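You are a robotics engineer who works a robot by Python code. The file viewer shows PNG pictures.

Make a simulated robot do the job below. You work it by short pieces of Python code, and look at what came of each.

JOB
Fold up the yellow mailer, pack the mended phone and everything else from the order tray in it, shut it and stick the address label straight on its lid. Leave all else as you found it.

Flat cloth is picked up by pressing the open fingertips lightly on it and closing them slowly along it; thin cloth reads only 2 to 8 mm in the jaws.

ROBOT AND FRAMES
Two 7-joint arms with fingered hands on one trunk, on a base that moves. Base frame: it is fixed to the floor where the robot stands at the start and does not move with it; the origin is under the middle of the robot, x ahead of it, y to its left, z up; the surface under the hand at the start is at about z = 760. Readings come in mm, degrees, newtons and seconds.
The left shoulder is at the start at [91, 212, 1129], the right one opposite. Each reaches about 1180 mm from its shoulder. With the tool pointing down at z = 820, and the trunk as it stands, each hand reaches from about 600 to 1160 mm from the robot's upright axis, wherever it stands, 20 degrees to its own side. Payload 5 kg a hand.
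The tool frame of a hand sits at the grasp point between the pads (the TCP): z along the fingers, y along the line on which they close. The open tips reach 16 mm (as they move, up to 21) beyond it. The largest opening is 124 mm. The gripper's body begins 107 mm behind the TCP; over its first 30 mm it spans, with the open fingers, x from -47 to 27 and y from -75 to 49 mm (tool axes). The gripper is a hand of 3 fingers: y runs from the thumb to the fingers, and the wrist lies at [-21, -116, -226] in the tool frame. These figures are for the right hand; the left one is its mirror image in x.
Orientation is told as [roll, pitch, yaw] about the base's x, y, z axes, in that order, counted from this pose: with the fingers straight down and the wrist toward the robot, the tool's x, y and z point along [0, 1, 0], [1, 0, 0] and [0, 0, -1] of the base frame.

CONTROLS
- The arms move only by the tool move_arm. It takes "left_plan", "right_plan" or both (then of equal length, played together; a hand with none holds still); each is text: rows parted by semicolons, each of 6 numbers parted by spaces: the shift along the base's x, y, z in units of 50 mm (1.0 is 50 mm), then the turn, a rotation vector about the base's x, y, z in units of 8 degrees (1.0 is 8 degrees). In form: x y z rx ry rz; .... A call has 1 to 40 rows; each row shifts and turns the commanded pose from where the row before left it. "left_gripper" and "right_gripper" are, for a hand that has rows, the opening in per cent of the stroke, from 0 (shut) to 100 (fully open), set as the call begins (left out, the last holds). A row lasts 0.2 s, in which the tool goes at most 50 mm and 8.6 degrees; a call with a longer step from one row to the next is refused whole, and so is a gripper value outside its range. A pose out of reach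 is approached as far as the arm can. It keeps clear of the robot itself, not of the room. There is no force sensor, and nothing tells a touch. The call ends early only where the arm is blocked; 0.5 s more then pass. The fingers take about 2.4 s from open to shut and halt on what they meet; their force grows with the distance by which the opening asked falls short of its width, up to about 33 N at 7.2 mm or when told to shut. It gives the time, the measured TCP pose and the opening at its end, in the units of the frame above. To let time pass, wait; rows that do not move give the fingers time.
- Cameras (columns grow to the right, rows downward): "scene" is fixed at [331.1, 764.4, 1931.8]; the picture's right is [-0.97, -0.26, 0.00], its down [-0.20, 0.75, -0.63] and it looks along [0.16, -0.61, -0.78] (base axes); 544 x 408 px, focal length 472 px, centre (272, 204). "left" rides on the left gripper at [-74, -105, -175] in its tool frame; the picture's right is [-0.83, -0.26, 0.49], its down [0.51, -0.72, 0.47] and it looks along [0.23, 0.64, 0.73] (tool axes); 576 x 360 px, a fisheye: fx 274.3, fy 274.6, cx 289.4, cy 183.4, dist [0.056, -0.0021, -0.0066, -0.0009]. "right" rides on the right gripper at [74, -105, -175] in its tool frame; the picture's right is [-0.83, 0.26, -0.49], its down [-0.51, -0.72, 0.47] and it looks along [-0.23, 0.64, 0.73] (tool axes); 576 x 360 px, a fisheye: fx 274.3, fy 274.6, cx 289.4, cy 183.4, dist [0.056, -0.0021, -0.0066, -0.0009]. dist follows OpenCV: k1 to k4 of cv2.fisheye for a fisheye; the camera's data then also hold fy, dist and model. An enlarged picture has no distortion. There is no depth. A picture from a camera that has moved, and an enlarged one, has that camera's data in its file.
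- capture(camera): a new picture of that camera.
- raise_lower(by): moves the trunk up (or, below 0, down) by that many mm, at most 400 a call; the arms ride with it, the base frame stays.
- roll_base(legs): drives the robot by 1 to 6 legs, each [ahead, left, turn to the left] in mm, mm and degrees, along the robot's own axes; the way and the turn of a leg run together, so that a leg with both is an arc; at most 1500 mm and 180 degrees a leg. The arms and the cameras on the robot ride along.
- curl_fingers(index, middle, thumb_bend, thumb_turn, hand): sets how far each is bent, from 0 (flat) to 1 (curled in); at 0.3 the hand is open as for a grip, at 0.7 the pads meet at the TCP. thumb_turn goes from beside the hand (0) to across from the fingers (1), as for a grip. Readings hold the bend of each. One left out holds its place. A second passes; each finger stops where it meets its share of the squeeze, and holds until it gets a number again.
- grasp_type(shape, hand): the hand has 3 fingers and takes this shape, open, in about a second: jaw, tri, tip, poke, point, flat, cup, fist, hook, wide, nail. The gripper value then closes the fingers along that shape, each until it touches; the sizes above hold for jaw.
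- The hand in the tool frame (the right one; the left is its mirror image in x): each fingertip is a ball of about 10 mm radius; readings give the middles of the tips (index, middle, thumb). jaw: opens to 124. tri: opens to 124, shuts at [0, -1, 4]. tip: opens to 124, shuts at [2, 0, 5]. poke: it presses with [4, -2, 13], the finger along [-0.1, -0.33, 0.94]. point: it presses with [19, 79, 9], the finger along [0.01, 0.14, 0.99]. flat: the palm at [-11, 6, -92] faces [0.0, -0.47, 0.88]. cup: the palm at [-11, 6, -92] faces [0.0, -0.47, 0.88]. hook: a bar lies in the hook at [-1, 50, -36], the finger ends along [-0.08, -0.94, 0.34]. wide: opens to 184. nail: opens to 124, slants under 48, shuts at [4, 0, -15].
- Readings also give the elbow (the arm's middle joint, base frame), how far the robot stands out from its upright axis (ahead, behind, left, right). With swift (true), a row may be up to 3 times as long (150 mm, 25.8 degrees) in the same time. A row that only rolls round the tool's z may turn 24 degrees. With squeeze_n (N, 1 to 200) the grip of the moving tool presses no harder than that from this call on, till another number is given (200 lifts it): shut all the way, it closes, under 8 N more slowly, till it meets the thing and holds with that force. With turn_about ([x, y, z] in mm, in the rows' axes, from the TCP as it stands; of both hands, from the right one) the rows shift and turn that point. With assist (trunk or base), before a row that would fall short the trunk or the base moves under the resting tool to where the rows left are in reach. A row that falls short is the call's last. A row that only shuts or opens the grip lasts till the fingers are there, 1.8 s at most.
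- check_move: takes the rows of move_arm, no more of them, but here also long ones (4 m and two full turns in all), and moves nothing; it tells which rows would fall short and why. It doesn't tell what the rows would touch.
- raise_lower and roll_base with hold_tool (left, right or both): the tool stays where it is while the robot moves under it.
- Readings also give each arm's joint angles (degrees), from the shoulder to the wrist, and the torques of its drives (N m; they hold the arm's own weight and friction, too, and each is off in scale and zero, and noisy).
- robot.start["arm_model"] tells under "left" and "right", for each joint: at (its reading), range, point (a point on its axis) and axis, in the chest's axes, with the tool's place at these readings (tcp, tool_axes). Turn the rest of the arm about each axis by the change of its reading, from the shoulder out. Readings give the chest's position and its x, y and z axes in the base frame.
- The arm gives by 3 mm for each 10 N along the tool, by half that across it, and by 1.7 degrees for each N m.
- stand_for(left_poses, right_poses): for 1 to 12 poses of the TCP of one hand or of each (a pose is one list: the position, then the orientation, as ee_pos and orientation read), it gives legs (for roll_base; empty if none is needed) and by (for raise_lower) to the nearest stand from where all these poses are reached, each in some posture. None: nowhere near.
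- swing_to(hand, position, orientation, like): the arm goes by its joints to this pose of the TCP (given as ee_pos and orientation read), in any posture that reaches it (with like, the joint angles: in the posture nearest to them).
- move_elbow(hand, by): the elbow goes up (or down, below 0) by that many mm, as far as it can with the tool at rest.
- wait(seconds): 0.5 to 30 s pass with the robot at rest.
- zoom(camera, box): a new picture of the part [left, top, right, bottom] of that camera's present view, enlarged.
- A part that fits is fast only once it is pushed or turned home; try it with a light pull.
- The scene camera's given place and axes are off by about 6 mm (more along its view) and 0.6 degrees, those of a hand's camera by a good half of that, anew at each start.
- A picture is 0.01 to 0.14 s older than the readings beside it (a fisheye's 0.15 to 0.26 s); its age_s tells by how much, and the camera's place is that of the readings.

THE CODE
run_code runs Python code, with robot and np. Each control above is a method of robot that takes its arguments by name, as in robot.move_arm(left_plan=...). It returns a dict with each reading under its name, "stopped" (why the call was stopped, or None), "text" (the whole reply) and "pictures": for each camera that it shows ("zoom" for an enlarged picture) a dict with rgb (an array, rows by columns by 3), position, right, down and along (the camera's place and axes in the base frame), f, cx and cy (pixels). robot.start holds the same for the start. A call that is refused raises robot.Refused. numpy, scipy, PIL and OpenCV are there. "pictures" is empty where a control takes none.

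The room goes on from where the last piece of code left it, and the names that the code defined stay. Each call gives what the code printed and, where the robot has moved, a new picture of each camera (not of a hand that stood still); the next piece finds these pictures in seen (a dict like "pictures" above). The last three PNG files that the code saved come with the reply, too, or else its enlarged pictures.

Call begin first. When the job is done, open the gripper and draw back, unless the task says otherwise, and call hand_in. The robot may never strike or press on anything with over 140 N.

Request:
begin()

```text
The code runs in /workdir/runs/start0.
clock: 0.0
left_ee_pos: [745.4, -30.7, 1045.9]
left_orientation: [-0.1, 0.0, 0.0]
left_finger_gap: 123.5
left_shape: jaw
left_bend: [0.3, 0.3, 0.3, 0.97]
left_fingertips: [[-8.4, 71.0, 4.8], [16.0, 71.5, 5.3], [0.1, -71.6, 2.2]]
left_joint angles: [105.0, 17.3, -48.3, 108.1, 39.9, -115.2, 58.3]
left_joint torques: [34.31, -5.6, 14.03, -0.84, -0.69, 0.45, -0.34]
left_elbow: [537.5, 329.6, 999.5]
right_ee_pos: [495.1, -530.7, 947.3]
right_orientation: [0.0, 0.0, 0.0]
right_finger_gap: 123.8
right_shape: jaw
right_bend: [0.3, 0.3, 0.3, 0.97]
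right_fingertips: [[8.9, 70.8, 4.1], [-15.9, 71.9, 5.4], [0.7, -71.6, 2.1]]
right_joint angles: [36.4, 146.2, -42.4, 131.0, 50.1, 3.4, 77.8]
right_joint torques: [10.67, 25.38, 6.76, -7.37, -0.05, 0.02, 0.12]
right_elbow: [101.5, -497.6, 1511.6]
trunk travel left (down, up): [-319.0, 244.0]
robot x, y, heading: [-0.2, -0.5, 0.2]
stands out: [840.0, 290.0, 414.0, 633.0]
chest position: [74.2, 0.0, 1138.5]
chest axes: [[0.8285, 0.0, -0.56], [0.0, 1.0, 0.0], [0.56, 0.0, 0.8285]]
at 0 s; pictures: scene, right, left
```

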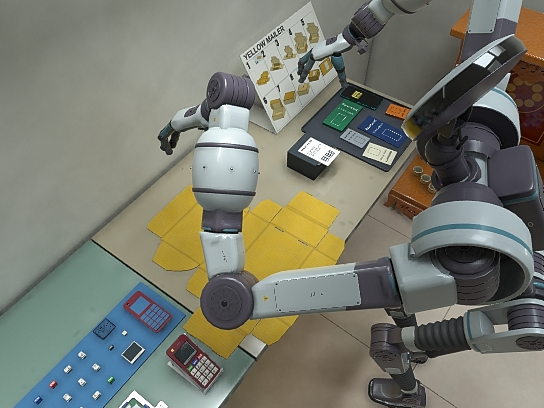

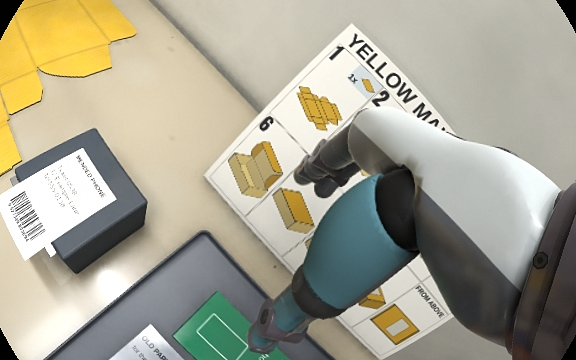

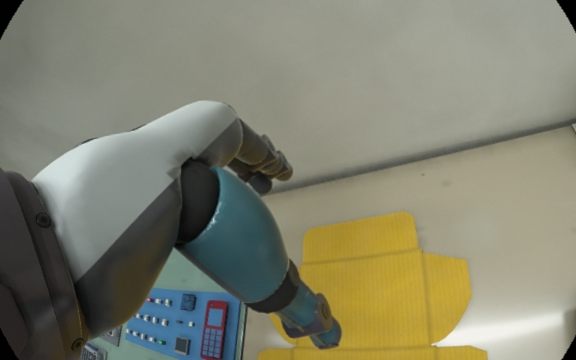

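```python
from PIL import Image
def save(p,name):
    Image.fromarray(p['rgb']).save(name)
r=robot.zoom(camera='scene',box=[225,0,375,140]); save(r['pictures']['zoom'],'a.png')
print({k:v for k,v in r['pictures']['zoom'].items() if k!='rgb'}, r['pictures']['zoom']['rgb'].shape)
r=robot.zoom(camera='scene',box=[280,70,430,190]); save(r['pictures']['zoom'],'b.png')
r=robot.zoom(camera='scene',box=[130,160,360,380]); save(r['pictures']['zoom'],'c.png')
print(robot.start['arm_model'])
print(robot.start.keys())
```

```text
{'position': array([ 331.1,  764.4, 1931.8]), 'right': array([-0.9662, -0.2576,  0.    ]), 'down': array([-0.2003,  0.7512, -0.629 ]), 'along': array([ 0.162 , -0.6078, -0.7774]), 'f': 1376.8, 'cx': 190.4, 'cy': 594.5, 'age_s': 0.11} (408, 544, 3)
{'left': {'at': [105.04, 17.28, -48.28, 108.12, 39.95, -115.17, 58.27], 'range': [[-66.0, 170.0], [-23.0, 147.0], [-147.0, 147.0], [2.0, 144.0], [-164.0, 164.0], [-115.0, 115.0], [-172.0, 172.0]], 'point': [[20.0, 127.9, 0.0], [20.0, 211.7, 0.0], [152.3, 254.4, 35.6], [462.6, 328.2, 143.7], [459.6, 221.6, 243.1], [385.3, -9.5, 419.8], [437.3, -9.5, 402.0]], 'axis': [[0.0, -1.0, 0.0], [-0.2596, 0.0, 0.9657], [-0.9221, -0.297, -0.2478], [0.3846, -0.6355, -0.6695], [0.2475, 0.7697, -0.5884], [-0.2761, -0.5261, -0.8044], [-0.9458, 0.0, 0.3247]], 'slides': [False, False, False, False, False, False, False], 'tcp': [607.5, -30.8, 297.8], 'tool_axes': [[-0.0001, 1.0, -0.0001], [0.8285, 0.0001, 0.56], [0.56, 0.0, -0.8285]]}, 'right': {'at': [36.44, 146.18, -42.43, 131.01, 50.1, 3.39, 77.82], 'range': [[-66.0, 170.0], [-23.0, 147.0], [-147.0, 147.0], [2.0, 144.0], [-164.0, 164.0], [-115.0, 115.0], [-172.0, 172.0]], 'point': [[20.0, -128.0, 0.0], [20.0, -211.7, 0.0], [-50.8, -291.6, 95.9], [-186.7, -498.1, 324.7], [-48.0, -534.6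, 298.5], [234.3, -551.9, 197.7], [286.3, -551.9, 179.8]], 'axis': [[0.0, -1.0, 0.0], [-0.8045, 0.0, -0.5939], [-0.4934, -0.5565, 0.6684], [0.2989, 0.6132, 0.7312], [0.9402, -0.0578, -0.3358], [0.3173, -0.2111, 0.9245], [0.9459, 0.0, -0.3246]], 'slides': [False, False, False, False, False, False, False], 'tcp': [456.5, -530.6, 75.7], 'tool_axes': [[0.0001, 1.0, 0.0], [0.8285, -0.0001, 0.56], [0.56, 0.0, -0.8285]]}}
dict_keys(['stopped', 'text', 'clock', 'left_ee_pos', 'left_orientation', 'left_finger_gap', 'left_shape', 'left_bend', 'left_fingertips', 'left_joint angles', 'left_joint torques', 'left_elbow', 'right_ee_pos', 'right_orientation', 'right_finger_gap', 'right_shape', 'right_bend', 'right_fingertips', 'right_joint angles', 'right_joint torques', 'right_elbow', 'trunk travel left (down, up)', 'robot x, y, heading', 'stands out', 'chest position', 'chest axes', 'pictures', 'arm_model'])
at 0 s; pictures: a.png, b.png, c.png
```

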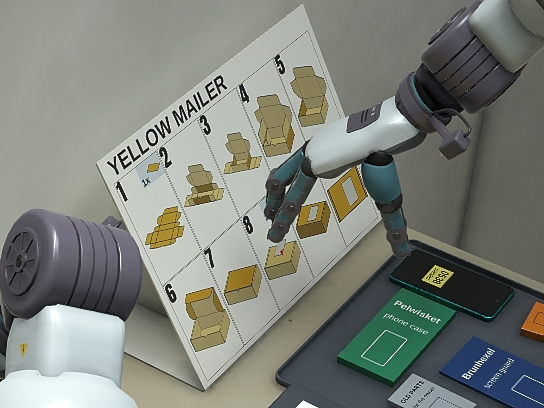

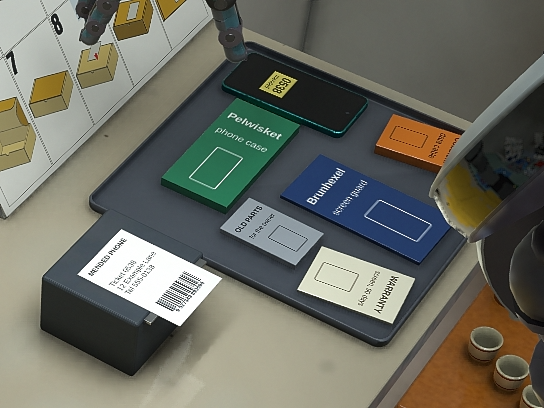

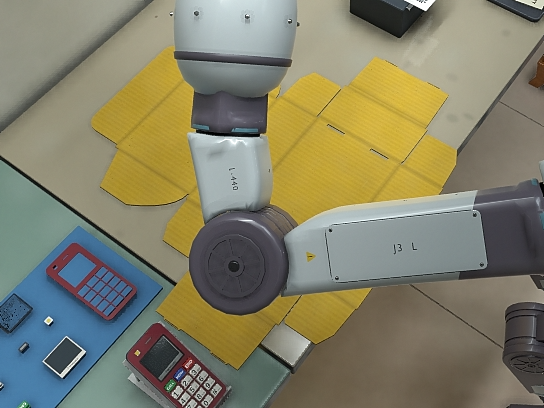

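```python
import cv2
from scipy.spatial.transform import Rotation as Rot
np.set_printoptions(precision=1,suppress=True,linewidth=160)
def ray(p,u,v):
    if p.get('model') and 'fish' in str(p.get('model')):
        K=np.array([[p['f'],0,p['cx']],[0,p['fy'],p['cy']],[0,0,1.]])
        xy=cv2.fisheye.undistortPoints(np.array([[[u,v]]],float),K,np.array(p['dist'],float))[0,0]
    else:
        xy=np.array([(u-p['cx'])/p['f'],(v-p['cy'])/p.get('fy',p['f'])])
    d=xy[0]*np.array(p['right'])+xy[1]*np.array(p['down'])+np.array(p['along'])
    return np.array(p['position'],float),d/np.linalg.norm(d)
def unp(p,u,v,z=760):
    o,d=ray(p,u,v); return o+d*(z-o[2])/d[2]
def proj(p,X):
    X=np.atleast_2d(np.array(X,float))-np.array(p['position'])
    c=np.stack([X@np.array(p['right']),X@np.array(p['down']),X@np.array(p['along'])],1)
    if p.get('model') and 'fish' in str(p.get('model')):
        r=np.hypot(c[:,0],c[:,1]); th=np.arctan2(r,c[:,2]); k=p['dist']
        td=th*(1+k[0]*th**2+k[1]*th**4+k[2]*th**6+k[3]*th**8)
        return np.stack([p['cx']+p['f']*td*c[:,0]/np.maximum(r,1e-9),p['cy']+p['fy']*td*c[:,1]/np.maximum(r,1e-9)],1)
    return np.stack([p['cx']+p['f']*c[:,0]/c[:,2],p['cy']+p.get('fy',p['f'])*c[:,1]/c[:,2]],1)
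S=robot.start['pictures']['scene']
print({k:v for k,v in robot.start['pictures']['left'].items() if k!='rgb'})
for n,uv in dict(lidtop=(147,227),lidtop2=(188,187),sideR=(302,192),sideR2=(339,210),sideL=(184,327),sideL2=(228,358),printer=(313,180),tray=(302,128),tray2=(386,171),tray3=(348,82),card=(276,133),card2=(335,77),edge1=(255,360),edge2=(410,150),back=(92,239)).items():
    print(n,unp(S,*uv))
print(robot.start['text'])
```

```text
{'position': array([ 640.1, -104.8, 1223. ]), 'right': array([-0.3, -0.8, -0.5]), 'down': array([-0.7,  0.5, -0.5]), 'along': array([ 0.6,  0.2, -0.7]), 'f': 274.3, 'cx': 289.4, 'cy': 183.4, 'fy': 274.6, 'dist': array([ 0.1, -0. , -0. , -0. ]), 'model': 'fisheye', 'age_s': 0.195}
lidtop [922.7  34.9 760. ]
lidtop2 [ 860.5 -150.1  760. ]
sideR [ 493.8 -225.5  760. ]
sideR2 [ 364.6 -182.7  760. ]
sideL [692.  310.9 760. ]
sideL2 [553.8 360.2 760. ]
printer [ 469.9 -286.2  760. ]
tray [ 561.3 -526.6  760. ]
tray2 [ 239.8 -389.8  760. ]
tray3 [ 442.2 -842.4  760. ]
card [ 646.7 -476.1  760. ]
card2 [ 498.7 -861.6  760. ]
edge1 [486.5 347.5 760. ]
edge2 [ 169.4 -512.7  760. ]
back [1063.9  118.8  760. ]
clock: 0.0
left_ee_pos: [745.4, -30.7, 1045.9]
left_orientation: [-0.1, 0.0, 0.0]
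left_finger_gap: 123.5
left_shape: jaw
left_bend: [0.3, 0.3, 0.3, 0.97]
left_fingertips: [[-8.4, 71.0, 4.8], [16.0, 71.5, 5.3], [0.1, -71.6, 2.2]]
left_joint angles: [105.0, 17.3, -48.3, 108.1, 39.9, -115.2, 58.3]
left_joint torques: [34.31, -5.6, 14.03, -0.84, -0.69, 0.45, -0.34]
left_elbow: [537.5, 329.6, 999.5]
right_ee_pos: [495.1, -530.7, 947.3]
right_orientation: [0.0, 0.0, 0.0]
right_finger_gap: 123.8
right_shape: jaw
right_bend: [0.3, 0.3, 0.3, 0.97]
right_fingertips: [[8.9, 70.8, 4.1], [-15.9, 71.9, 5.4], [0.7, -71.6, 2.1]]
right_joint angles: [36.4, 146.2, -42.4, 131.0, 50.1, 3.4, 77.8]
right_joint torques: [10.67, 25.38, 6.76, -7.37, -0.05, 0.02, 0.12]
right_elbow: [101.5, -497.6, 1511.6]
trunk travel left (down, up): [-319.0, 244.0]
robot x, y, heading: [-0.2, -0.5, 0.2]
stands out: [840.0, 290.0, 414.0, 633.0]
chest position: [74.2, 0.0, 1138.5]
chest axes: [[0.8285, 0.0, -0.56], [0.0, 1.0, 0.0], [0.56, 0.0, 0.8285]]
at 0 s; pictures: none, as the robot has not moved
```

```python
R0=np.array([[0,1,0],[1,0,0],[0,0,-1.]]).T
def ori2R(o): return Rot.from_euler('xyz',o,degrees=True).as_matrix()@R0
def R2ori(R): return Rot.from_matrix(R@R0.T).as_euler('xyz',degrees=True)
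ST=dict(robot.start)
def upd(r):
    for k,v in r.items():
        if k not in('pictures',): ST[k]=v
    if r.get('stopped'): print('STOPPED:',r['stopped'])
    return r
def pose(h): return np.array(ST[h+'_ee_pos'],float), ori2R(ST[h+'_orientation'])
def rows_between(p0,Ra,p1,Rb,step=40,astep=7,n=None):
    dp=np.array(p1,float)-p0; rv=Rot.from_matrix(Rb@Ra.T).as_rotvec(degrees=True)
    if n is None: n=max(1,int(np.ceil(max(np.linalg.norm(dp)/step,np.linalg.norm(rv)/astep))))
    return [np.r_[dp/n/50,rv/n/8]]*n
def txt(rows): return '; '.join(' '.join('%.5f'%x for x in r) for r in rows)
def show(h):
    print(h,np.array(ST[h+'_ee_pos']),np.array(ST[h+'_orientation']),'gap',ST[h+'_finger_gap'],'q',np.array(ST[h+'_joint angles']),'elb',np.array(ST[h+'_elbow']))
def goto(h,p=None,R=None,grip=None,step=40,astep=7,**kw):
    p0,Ra=pose(h)
    if p is None: p=p0
    if R is None: R=Ra
    R=np.array(R,float)
    if R.shape==(3,): R=ori2R(R)
    rows=rows_between(p0,Ra,p,R,step,astep)
    for i in range(0,len(rows),40):
        a={h+'_plan':txt(rows[i:i+40])}
        if grip is not None: a[h+'_gripper']=grip
        r=upd(robot.move_arm(**a,**kw))
        if r.get('stopped'): break
    return r
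def chk(h,p=None,R=None):
    p0,Ra=pose(h)
    if p is None: p=p0
    if R is None: R=Ra
    R=np.array(R,float)
    if R.shape==(3,): R=ori2R(R)
    rows=rows_between(p0,Ra,p,R)
    return robot.check_move(**{h+'_plan':txt(rows[:40])})['text']
print(chk('left',[700,350,1200],[0,0,20]))
print(chk('left',[650,450,1150],[0,0,20]))
print(chk('left',[800,300,1150],[0,0,0]))
print(chk('right',[400,-530,1100],[0,0,-20]))
```

```text
every row is in reach
left fingertips at the last pose, as now bent (base frame): [[769.0, 366.0, 1196.0], [761.0, 389.0, 1195.0], [632.0, 325.0, 1198.0]]
every row is in reach
left fingertips at the last pose, as now bent (base frame): [[719.0, 466.0, 1146.0], [711.0, 490.0, 1145.0], [582.0, 426.0, 1148.0]]
every row is in reach
left fingertips at the last pose, as now bent (base frame): [[870.0, 290.0, 1147.0], [870.0, 315.0, 1146.0], [727.0, 299.0, 1149.0]]
right hand would fall short: row 2, 3, 4, 5 (row 2: joint 2, 7 at its end (1 is at the shoulder); short by 35.0 mm and 4.0 degrees; another posture of the arm reaches the last pose; with assist the robot looks for a place from which the rows are in reach)
right fingertips at the last pose, as now bent (base frame): [[470.0, -546.0, 1095.0], [462.0, -570.0, 1094.0], [332.0, -505.0, 1097.0]]
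at 0 s; pictures: scene
```

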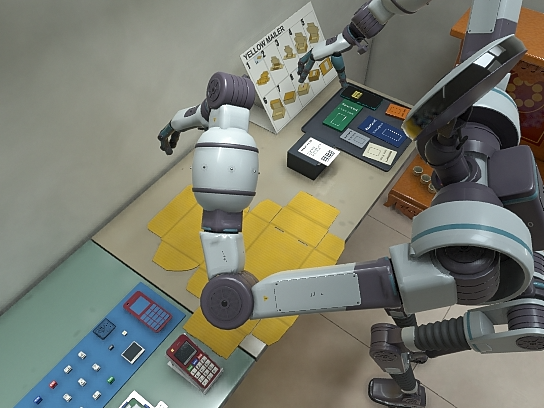

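```python
print(chk('left',[450,750,1080],[0,0,50]))
r=goto('left',[700,300,1100],[0,0,15]); show('left')
print(chk('left',[450,750,1080],[0,0,50]))
r=goto('left',[450,750,1080],[0,0,50]); show('left')
print(r['text'])
```

```text
every row is in reach
left fingertips at the last pose, as now bent (base frame): [[501.0, 799.0, 1076.0], [482.0, 815.0, 1075.0], [402.0, 695.0, 1078.0]]
left [ 701.8  296.1 1102. ] [-0.1  0.  14.7] gap 123.6 q [ 120.9   60.4  -59.4  117.9   66.2 -101.2   62.8] elb [ 354.4  614.1 1130. ]
every row is in reach
left fingertips at the last pose, as now bent (base frame): [[499.0, 802.0, 1074.0], [481.0, 819.0, 1073.0], [401.0, 698.0, 1076.0]]
left [ 445.5  755.  1079.9] [ 0.4  0.  50.4] gap 123.6 q [117.6 112.9 -63.1 113.5  71.9 -84.8  49.7] elb [ -62.5  665.6 1161.6]
clock: 5.6
left_ee_pos: [445.5, 755.0, 1079.9]
left_orientation: [0.4, 0.0, 50.4]
left_finger_gap: 123.6
left_shape: jaw
left_bend: [0.3, 0.3, 0.3, 0.97]
left_fingertips: [[-8.4, 71.0, 4.8], [16.0, 71.8, 5.4], [0.1, -71.6, 2.2]]
left_joint angles: [117.6, 112.9, -63.1, 113.5, 71.9, -84.8, 49.7]
left_joint torques: [8.22, 0.14, 15.71, -5.25, -0.66, 0.65, -0.12]
left_elbow: [-62.5, 665.6, 1161.6]
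right_ee_pos: [495.4, -530.8, 947.1]
right_orientation: [0.0, 0.0, 0.0]
right_finger_gap: 123.7
right_shape: jaw
right_bend: [0.3, 0.3, 0.3, 0.97]
right_fingertips: [[8.9, 70.8, 4.1], [-15.9, 71.9, 5.4], [0.7, -71.6, 2.1]]
right_joint angles: [36.5, 146.2, -42.4, 131.0, 50.0, 3.4, 78.0]
right_joint torques: [10.37, 26.22, 7.69, -8.55, 0.1, 0.18, 0.21]
right_elbow: [101.5, -497.6, 1511.6]
left joints allow a turn about the tool's z of: [130.0, -50.0]
trunk travel left (down, up): [-319.0, 244.0]
robot x, y, heading: [-0.2, -0.5, 0.2]
stands out: [591.0, 290.0, 845.0, 633.0]
chest position: [74.7, -0.2, 1138.1]
chest axes: [[0.8282, 0.0001, -0.5605], [0.0, 1.0, 0.0002], [0.5605, -0.0002, 0.8282]]
at 6 s; pictures: scene, left
```

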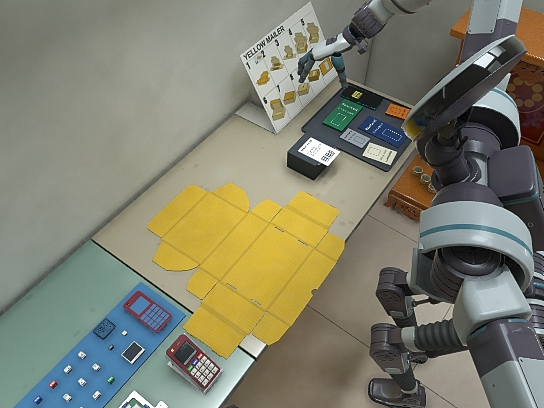

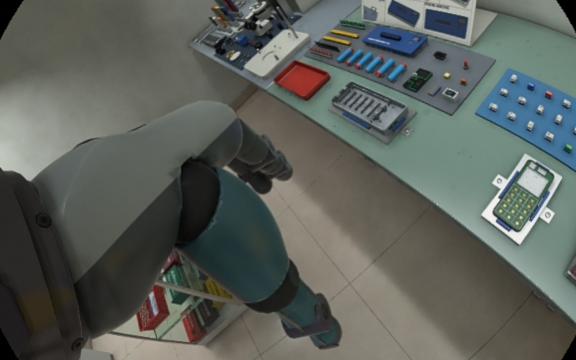

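```python
from PIL import ImageDraw
def Z(cam,box,name=None):
    p=robot.zoom(camera=cam,box=list(box))['pictures']['zoom']
    if name: save(p,name)
    return p
def ortho(ps,org,ang,ur,vr,z=760,s=1.5,grid=50,name=None):
    # picture: up = +u (direction ang), left = +v
    a=np.radians(ang); eu=np.array([np.cos(a),np.sin(a),0]); ev=np.array([-np.sin(a),np.cos(a),0])
    H=int((ur[1]-ur[0])*s); W=int((vr[1]-vr[0])*s)
    U,V=np.meshgrid(ur[1]-(np.arange(H)+.5)/s,vr[1]-(np.arange(W)+.5)/s,indexing='ij')
    X=np.array([org[0],org[1],z])+U[...,None]*eu+V[...,None]*ev
    out=np.zeros((H,W,3),np.uint8)
    if isinstance(ps,dict): ps=[ps]
    for p in ps:
        uv=proj(p,X.reshape(-1,3)).reshape(H,W,2).astype(np.float32)
        h,w=p['rgb'].shape[:2]
        m=(uv[...,0]>=1)&(uv[...,0]<w-1)&(uv[...,1]>=1)&(uv[...,1]<h-1)&(((X-np.array(p['position']))@np.array(p['along']))>0)
        im=cv2.remap(p['rgb'],uv[...,0]-.5,uv[...,1]-.5,cv2.INTER_CUBIC); out[m]=im[m]
    I=Image.fromarray(out); 
    if grid:
        d=ImageDraw.Draw(I,'RGBA')
        for u in range(int(np.ceil(ur[0]/grid))*grid,int(ur[1])+1,grid):
            y=(ur[1]-u)*s; d.line([0,y,W,y],fill=(255,0,0,60)); d.text((2,y),str(u),fill=(255,0,0,255))
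        for v in range(int(np.ceil(vr[0]/grid))*grid,int(vr[1])+1,grid):
            x=(vr[1]-v)*s; d.line([x,0,x,H],fill=(255,0,0,60)); d.text((x+2,2),str(v),fill=(255,0,0,255))
    if name: I.save(name)
    return np.array(I)
ps=[Z('scene',[130,160,370,370],'a.png')]
for x in (135,205,275):
    for y in (170,235,300):
        ps.append(Z('scene',[x,y,x+92,y+69]))
FLAT=ps
ortho(ps,(0,0),-20,(330,920),(-120,600),s=1.6,name='b.png');
```

```text
at 6 s; pictures: a.png, b.png
```

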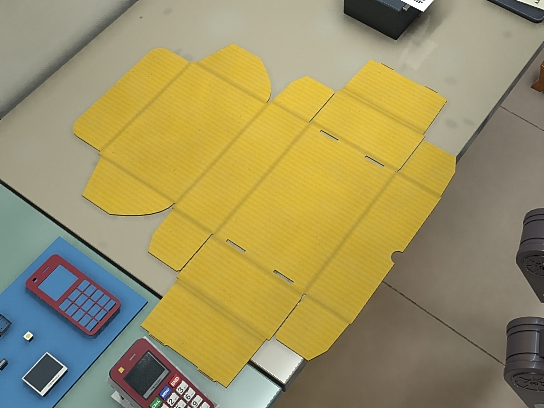

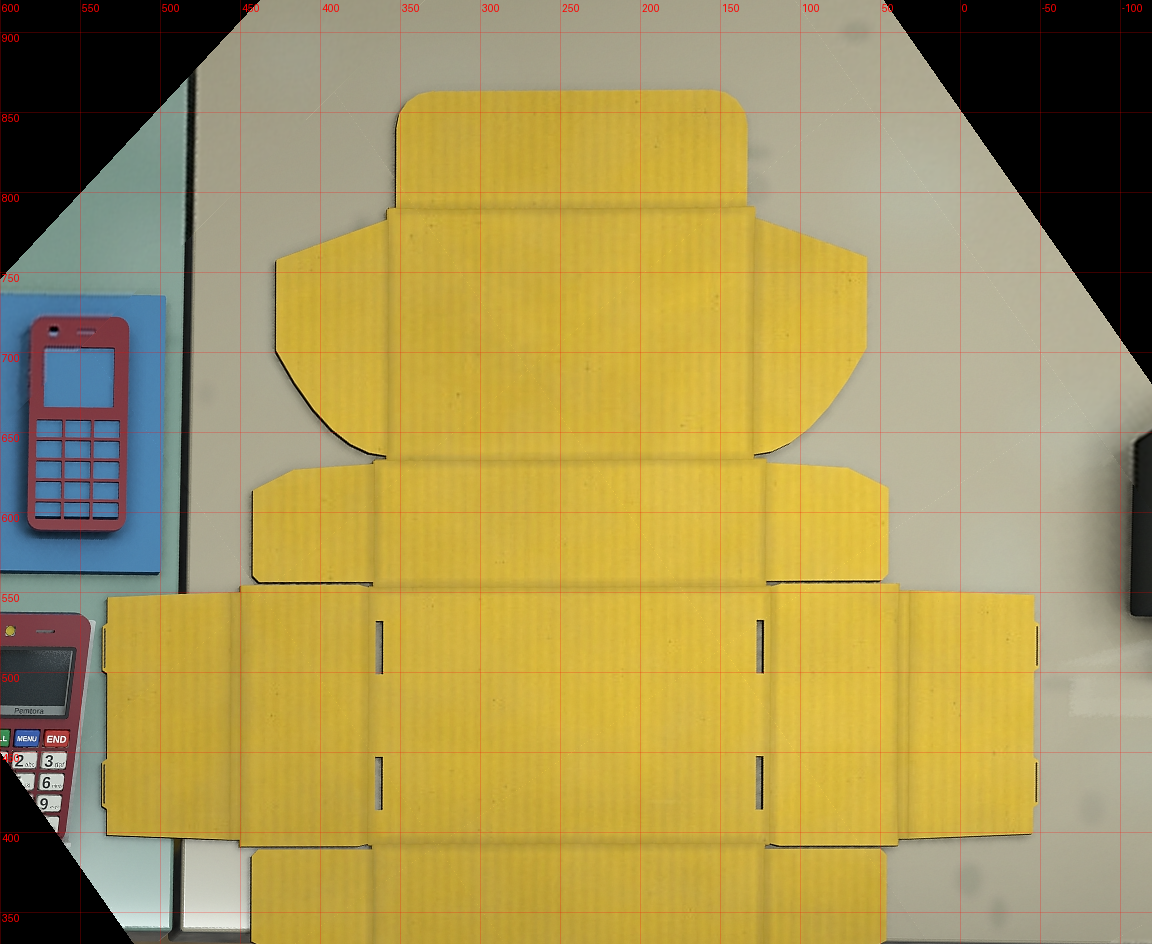

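```python
ps=[Z('scene',[0,0,544,408])]
for x in range(60,400,110):
    for y in range(40,380,80):
        ps.append(Z('scene',[x,y,min(544,x+120),min(408,y+90)]))
FLAT2=ps
ortho(ps,(0,0),-20,(220,1020),(-750,750),s=1.0,name='a.png');
Z('right',[190,10,470,360],'b.png');
```

```text
at 6 s; pictures: a.png, b.png
```

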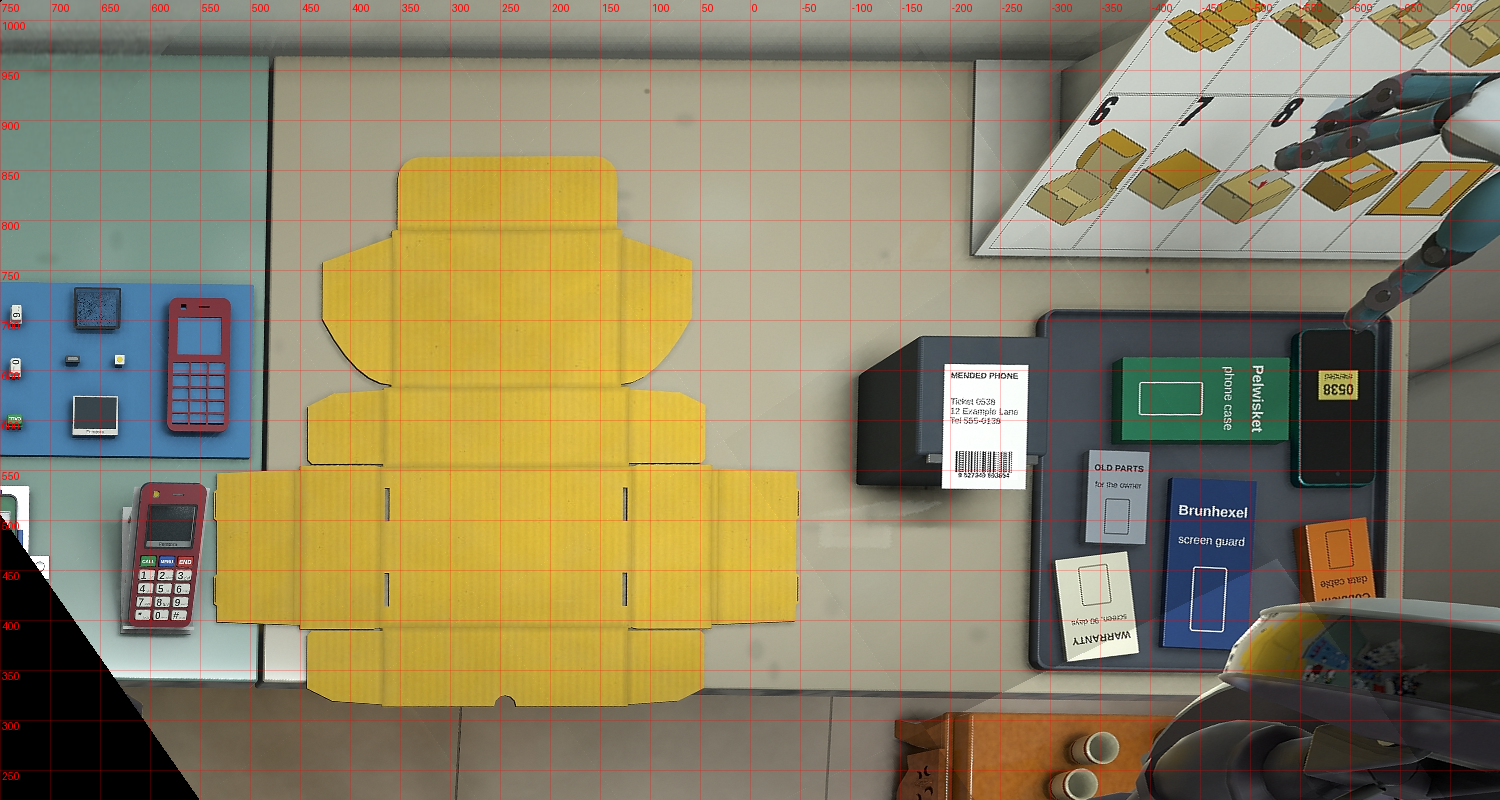

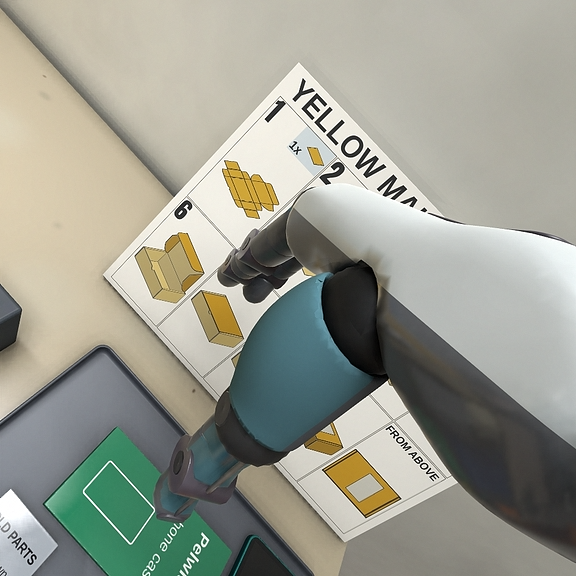

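```python
ANG=-20.0
RB=Rot.from_euler('z',ANG,degrees=True).as_matrix()
def b2w(p): return RB@np.array(p,float)
def w2b(p): return RB.T@np.array(p,float)
def oriB(o): return Rot.from_euler('xyz',o,degrees=True).as_matrix()@R0   # orientation in bench frame
upd(robot.wait(seconds=0.5))
CMD={}
def meas(h):
    p,R=pose(h); return w2b(p),RB.T@R
def sync(h=None):
    for k in ([h] if h else ['left','right']): CMD[k]=meas(k)
sync()
def show(h):
    p,R=meas(h)
    print(h,'uvz',p,'ori',R2ori(R),'err',p-CMD[h][0],'gap',ST[h+'_finger_gap'],'q',np.array(ST[h+'_joint angles']).round(),'elb',w2b(ST[h+'_elbow']).round())
def asR(R):
    R=np.array(R,float)
    return oriB(R) if R.shape==(3,) else R
def mkrows(start,wps,step,astep):
    p0,Ra=start; rows=[]; poses=[]
    for w in wps:
        p1=p0 if w[0] is None else np.array(w[0],float); Rb=Ra if w[1] is None else asR(w[1])
        n=w[2] if len(w)>2 else None
        rr=rows_between(b2w(p0),RB@Ra,b2w(p1),RB@Rb,step,astep,n)
        rv=Rot.from_matrix(Rb@Ra.T).as_rotvec()
        for i in range(len(rr)):
            f=(i+1)/len(rr); poses.append((p0+(p1-p0)*f,Rot.from_rotvec(rv*f).as_matrix()@Ra))
        rows+=rr; p0,Ra=p1,Rb
    return rows,poses
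def path(L=None,R=None,gl=None,gr=None,step=40,astep=7,quiet=False,**kw):
    W={h:w for h,w in (('left',L),('right',R)) if w is not None}
    D={h:mkrows(CMD[h],w,step,astep) for h,w in W.items()}
    n=max(len(d[0]) for d in D.values())
    for h,d in D.items():
        while len(d[0])<n: d[0].append(np.zeros(6)); d[1].append(d[1][-1])
    for i in range(0,n,40):
        a={h+'_plan':txt(d[0][i:i+40]) for h,d in D.items()}
        if gl is not None: a['left_gripper']=gl
        if gr is not None: a['right_gripper']=gr
        r=upd(robot.move_arm(**a,**kw))
        for h,d in D.items(): CMD[h]=d[1][min(n,i+40)-1]
        if r.get('stopped') or 'short' in r['text']:
            print('\n'.join(l for l in r['text'].split('\n') if not l.startswith(('left_','right_','chest','trunk tr','robot x','stands'))))
            upd(robot.wait(seconds=0.5))
            for h in D: print('wanted',h,CMD[h][0]); sync(h)
            break
    if not quiet:
        for h in D: show(h)
    return r
def go(h,p=None,R=None,grip=None,**kw):
    if h=='left': return path(L=[(p,R)],gl=grip,**kw)
    return path(R=[(p,R)],gr=grip,**kw)
def chkp(h,wps,start=None):
    rows,_=mkrows(CMD[h],wps,45,8)
    if len(rows)>40: rows,_=mkrows(CMD[h],wps,100,20)
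    return robot.check_move(**{h+'_plan':txt(rows[:40])})['text'].split('\n')[0]
def chk(h,p=None,R=None): return chkp(h,[(p,R)])
show('left');show('right')
for p,o in [([640,-330,1000],[0,-25,-25]),([640,-380,1020],[0,-35,-25]),([620,-450,1000],[0,-30,-10]),([640,-330,1000],[0,-30,0])]:
    print(chk('right',p,o))
Z('scene',[300,0,544,183],'a.png');Z('scene',[300,180,544,408],'b.png');
```

```text
left uvz [ 160.2  861.8 1079.8] ori [ 0.5  0.  70.4] err [0. 0. 0.] gap 123.6 q [118. 113. -63. 114.  72. -85.  50.] elb [-286.  604. 1162.]
right uvz [ 646.8 -329.2  947.3] ori [ 0.  0. 20.] err [0. 0. 0.] gap 123.7 q [ 36. 146. -42. 131.  50.   3.  78.] elb [ 266. -432. 1514.]
right hand would fall short: row 5, 6, 7 (row 5: joint 4 at its end (1 is at the shoulder); short by 6.0 mm and 7.0 degrees; the last pose is in reach with the trunk moved by -200.0 mm; with assist the robot looks for a place from which the rows are in reach)
right hand would fall short: row 5, 6, 7, 8 (row 5: joint 4 at its end (1 is at the shoulder); short by 5.0 mm and 4.0 degrees; the last pose is in reach with the trunk moved by 200.0 mm; with assist the robot looks for a place from which the rows are in reach)
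every row is in reach
right hand would fall short: row 5 (row 5: joint 4 at its end (1 is at the shoulder); short by 9.0 mm and 7.0 degrees; the last pose is in reach with the trunk moved by 150.0 mm; with assist the robot looks for a place from which the rows are in reach)
at 6 s; pictures: scene, a.png, b.png
```

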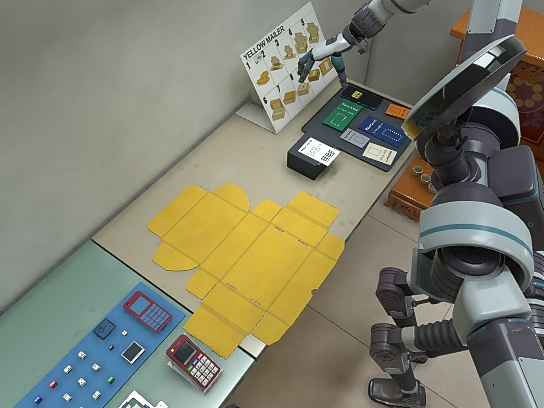

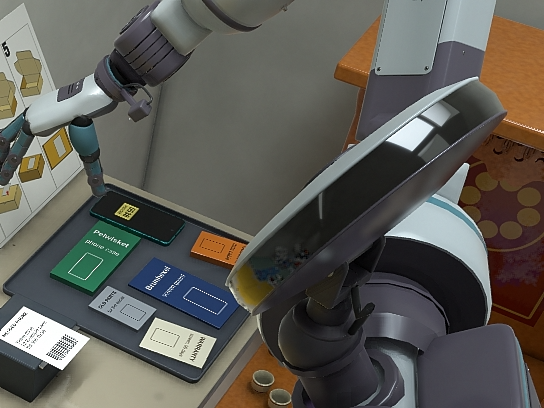

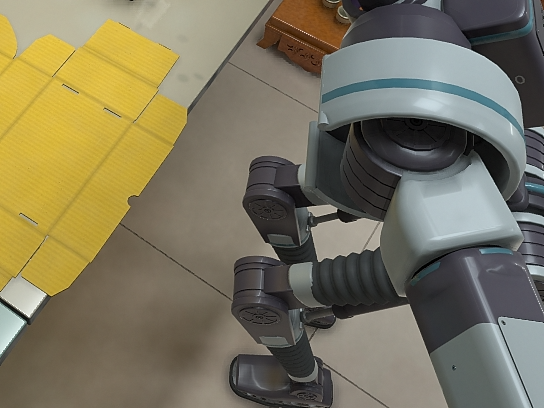

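```python
S=seen['scene']
print('foot of low table',w2b(unp(S,386,205,0)),w2b(unp(S,412,220,0)))
for z in (900,1100,1300): print('cabinet corner',z,w2b(unp(S,450,33,z)),w2b(unp(S,544,66,z)))
print('wall corner',w2b(unp(S,366,84,700)),w2b(unp(S,371,40,900)))
print('feet',w2b(unp(S,368,390,0)),w2b(unp(S,425,400,0)))
print(chk('right',[620,-380,1020],[0,-15,-10]))
go('right',[620,-380,1020],[0,-15,-10])
Z('right',[100,0,460,300],'a.png');
```

```text
foot of low table [ 449.9 -787.2   -0. ] [ 296.6 -774.     0. ]
cabinet corner 900 [ 448.2 -974.5  900. ] [  81.2 -961.4  900. ]
cabinet corner 1100 [ 371.  -624.4 1100. ] [  75.1 -613.9 1100. ]
cabinet corner 1300 [ 293.7 -274.3 1300. ] [  69.  -266.3 1300. ]
wall corner [ 668.1 -747.2  700. ] [ 682.5 -750.2  900. ]
feet [ 84.1 113.3   0. ] [-117.9   19.1    0. ]
every row is in reach
right uvz [ 621.3 -379.9 1018.3] ori [  0.1 -15.  -10.2] err [ 1.3  0.1 -1.7] gap 123.7 q [ 72. 137. -51. 143.  48. -37.  88.] elb [ 100. -559. 1405.]
at 8 s; pictures: scene, right, a.png
```

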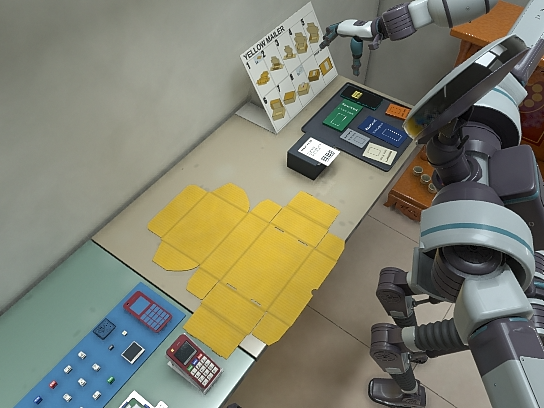

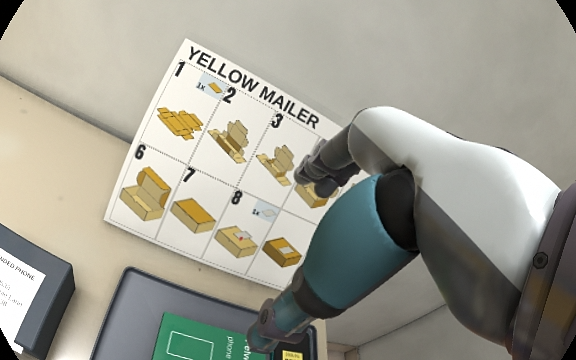

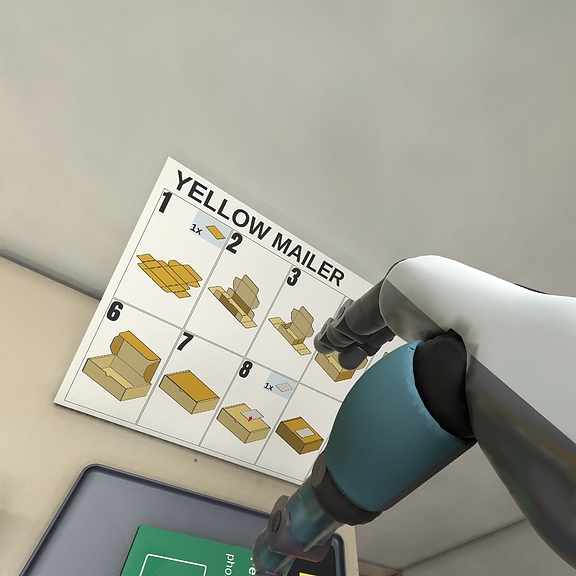

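```python
a=Z('right',[200,105,300,195])['rgb']; b=Z('right',[110,155,230,245])['rgb']; c=Z('right',[205,185,315,280])['rgb']
print(a.shape,b.shape,c.shape)
Image.fromarray(np.hstack([a,b,c])).save('a.png')
a=Z('scene',[250,40,310,85])['rgb']; b=Z('scene',[280,15,340,60])['rgb']; c=Z('scene',[285,50,345,95])['rgb'];d=Z('scene',[255,80,315,125])['rgb']
Image.fromarray(np.vstack([np.hstack([a,b]),np.hstack([d,c])])).save('b.png')
```

```text
(576, 576, 3) (576, 576, 3) (576, 576, 3)
at 8 s; pictures: a.png, b.png
```

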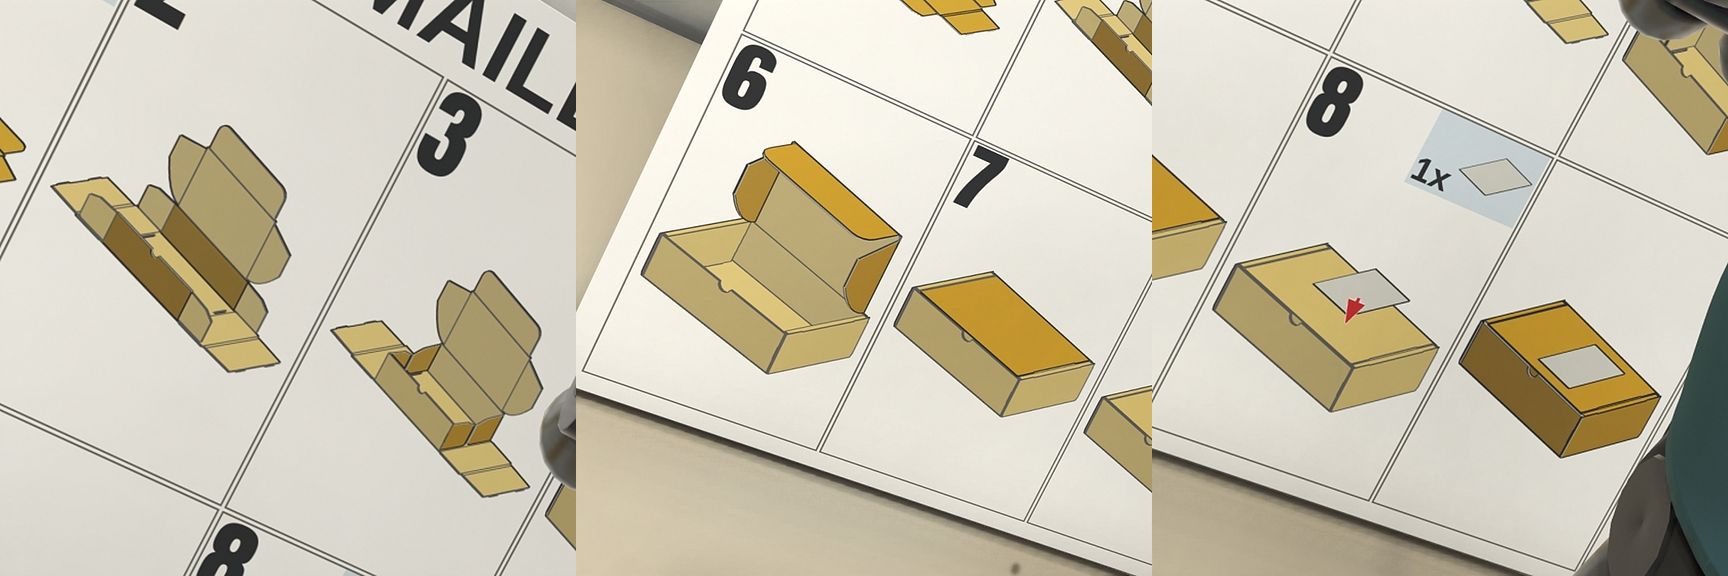

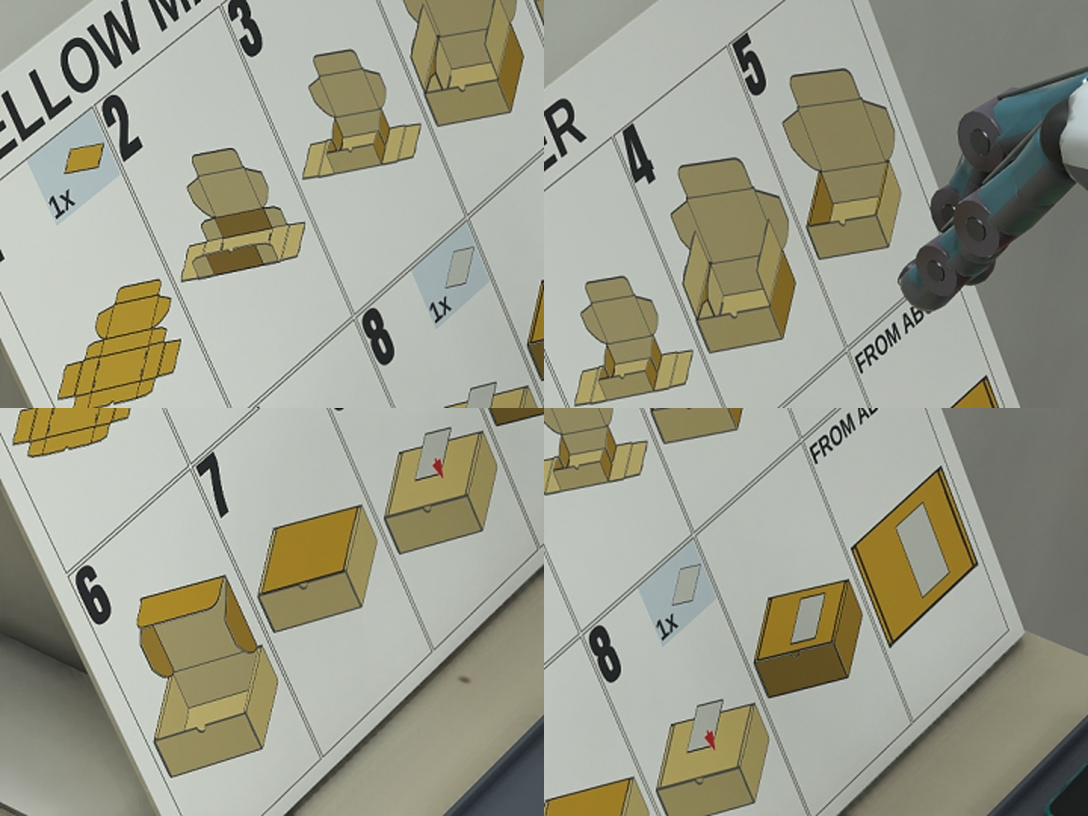

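```python
for p,o in [([-100,800,1150],[0,0,130]),([-100,800,1150],[0,0,150]),([-200,750,1200],[0,-10,160])]:
    print(chk('left',p,o))
Z('left',[60,240,330,360],'a.png')
L=seen.get('left',None)
```

```text
every row is in reach
every row is in reach
left hand would fall short: row 12 (row 12: joint 2, 6 at its end (1 is at the shoulder); short by 15.0 mm and 3.0 degrees; another posture of the arm reaches the last pose; with assist the robot looks for a place from which the rows are in reach)
at 8 s; pictures: scene, a.png
```

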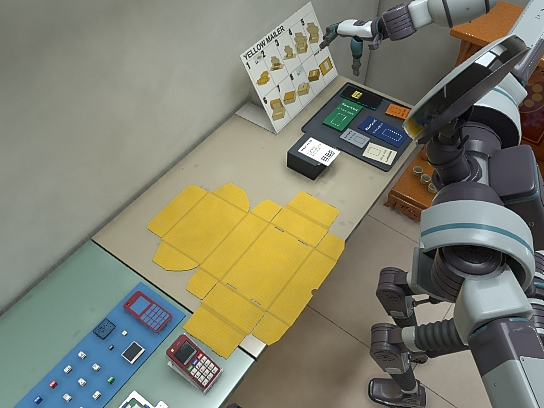

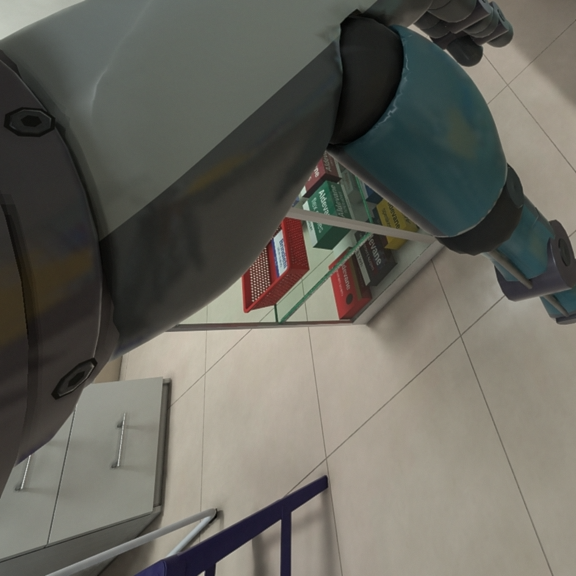

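```python
fl=[robot.capture(camera='left')['pictures']['left']]
print(chk('left',[160,750,1200],[0,0,130]))
go('left',[160,750,1200],[0,0,130])
fl.append(robot.capture(camera='left')['pictures']['left'])
save(fl[-1],'a.png')
print(chk('left',[100,700,1250],[0,0,175]),chk('left',[100,700,1250],[0,-20,160]))
```

```text
every row is in reach
left uvz [ 164.5  748.9 1198.5] ori [ -0.2  -0.2 129.9] err [ 4.5 -1.1 -1.5] gap 123.6 q [  64.  122.  -12.  116.   91. -115.  117.] elb [-214.  585. 1360.]
every row is in reach left hand would fall short: row 5 (row 5: joint 2, 6 at its end (1 is at the shoulder); short by 12.0 mm and 5.0 degrees; another posture of the arm reaches the last pose; with assist the robot looks for a place from which the rows are in reach)
at 10 s; pictures: scene, left, a.png
```

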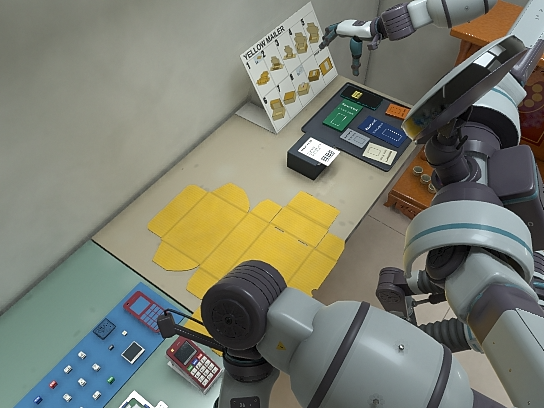

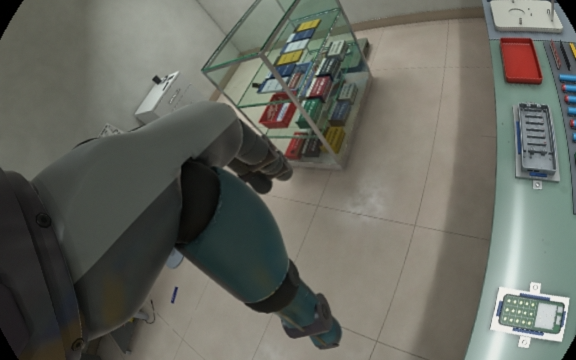

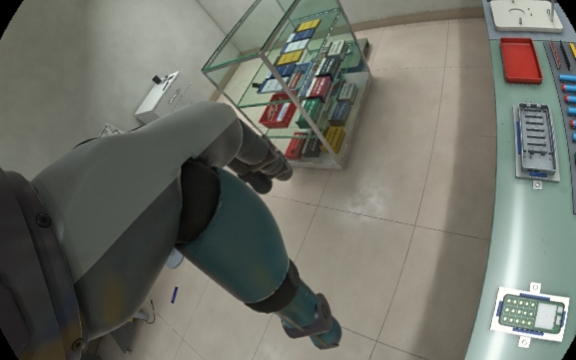

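```python
go('left',[100,700,1250],[0,0,175])
fl.append(robot.capture(camera='left')['pictures']['left'])
print(chk('left',[80,680,1250],[0,0,205]))
if chk('left',[80,680,1250],[0,0,205]).startswith('every'):
    go('left',[80,680,1250],[0,0,205])
    fl.append(robot.capture(camera='left')['pictures']['left'])
ortho(fl[-1],(0,0),-20,(-2000,500),(-1200,1800),z=0,s=0.3,grid=250,name='a.png');
```

```text
left uvz [ 102.3  699.2 1248.4] ori [ -0.5   0.2 175. ] err [ 2.3 -0.8 -1.6] gap 123.6 q [  54.  144.  -20.  109.  122. -115.  148.] elb [-178.  465. 1500.]
left hand would fall short: row 2, 3, 4 (row 2: joint 2, 6 at its end (1 is at the shoulder); short by 5.0 mm and 4.0 degrees; another posture of the arm reaches the last pose; with assist the robot looks for a place from which the rows are in reach)
at 12 s; pictures: scene, left, a.png
```

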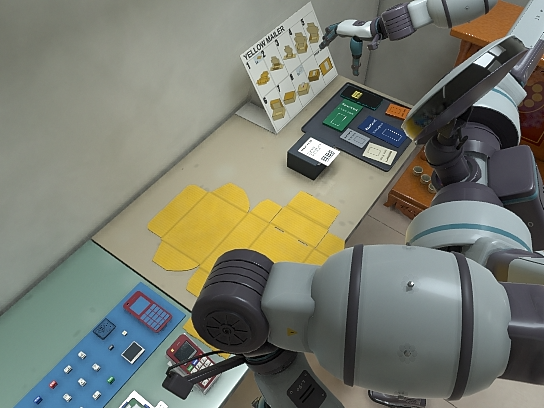

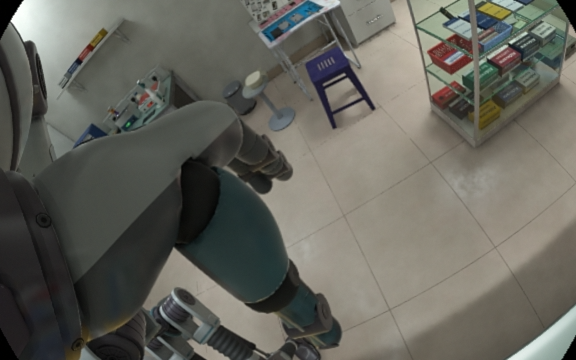

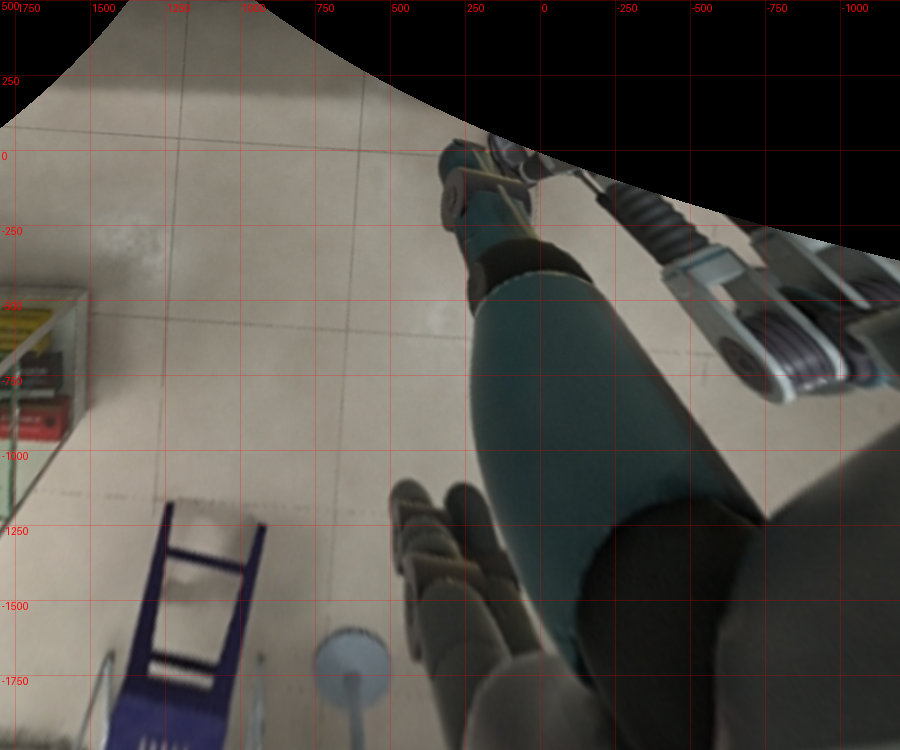

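```python
path(L=[([160,750,1200],[0,0,130]),([250,780,1100],[0,0,70]),([450,650,1100],[0,0,40])])
t=b2w([-250,245,0])
r=upd(robot.roll_base(legs=[[t[0],t[1],0],[0,0,-20.2]]))
print(r['text']); sync(); show('left'); show('right')
```

```text
left uvz [ 451.7  648.1 1097.6] ori [-0.1  0.3 39.7] err [ 1.7 -1.9 -2.4] gap 123.6 q [ 31. 115.  14. 119.  85. -65.  60.] elb [ -92.  652. 1334.]
clock: 21.8
left_ee_pos: [610.7, 539.9, 1097.3]
left_orientation: [-0.2, 0.2, 0.7]
left_finger_gap: 123.6
left_shape: jaw
left_bend: [0.3, 0.3, 0.3, 0.97]
left_fingertips: [[-8.4, 71.0, 4.8], [16.0, 71.8, 5.4], [0.1, -71.6, 2.2]]
left_joint angles: [31.1, 114.9, 13.4, 119.0, 85.3, -64.7, 59.8]
left_joint torques: [20.19, 30.77, 14.77, -9.13, -0.69, 0.66, -0.3]
left_elbow: [187.9, 882.3, 1338.1]
right_ee_pos: [92.2, -364.6, 1017.0]
right_orientation: [0.2, -15.2, -49.4]
right_finger_gap: 123.7
right_shape: jaw
right_bend: [0.3, 0.3, 0.3, 0.97]
right_fingertips: [[8.9, 70.8, 4.1], [-15.9, 71.9, 5.4], [0.7, -71.6, 2.1]]
right_joint angles: [73.5, 136.7, -51.6, 142.9, 48.5, -37.5, 87.2]
right_joint torques: [-1.75, 21.93, 11.35, -6.4, -0.85, -0.14, 0.12]
right_elbow: [-427.8, -176.7, 1396.4]
trunk travel left (down, up): [-319.0, 244.0]
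robot x, y, heading: [-149.5, 321.5, -19.5]
stands out: [734.0, 290.0, 738.0, 651.0]
chest position: [-77.7, 297.2, 1140.1]
chest axes: [[0.7822, -0.2727, -0.5601], [0.3289, 0.9444, -0.0004], [0.5291, -0.1839, 0.8284]]
left uvz [ 389.2  716.2 1097.3] ori [-0.2  0.2 20.7] err [0. 0. 0.] gap 123.6 q [ 31. 115.  13. 119.  85. -65.  60.] elb [-125.  893. 1338.]
right uvz [ 211.3 -311.1 1017. ] ori [  0.2 -15.2 -29.4] err [0. 0. 0.] gap 123.7 q [ 74. 137. -52. 143.  48. -38.  87.] elb [-342. -312. 1396.]
at 22 s; pictures: scene, right, left
```

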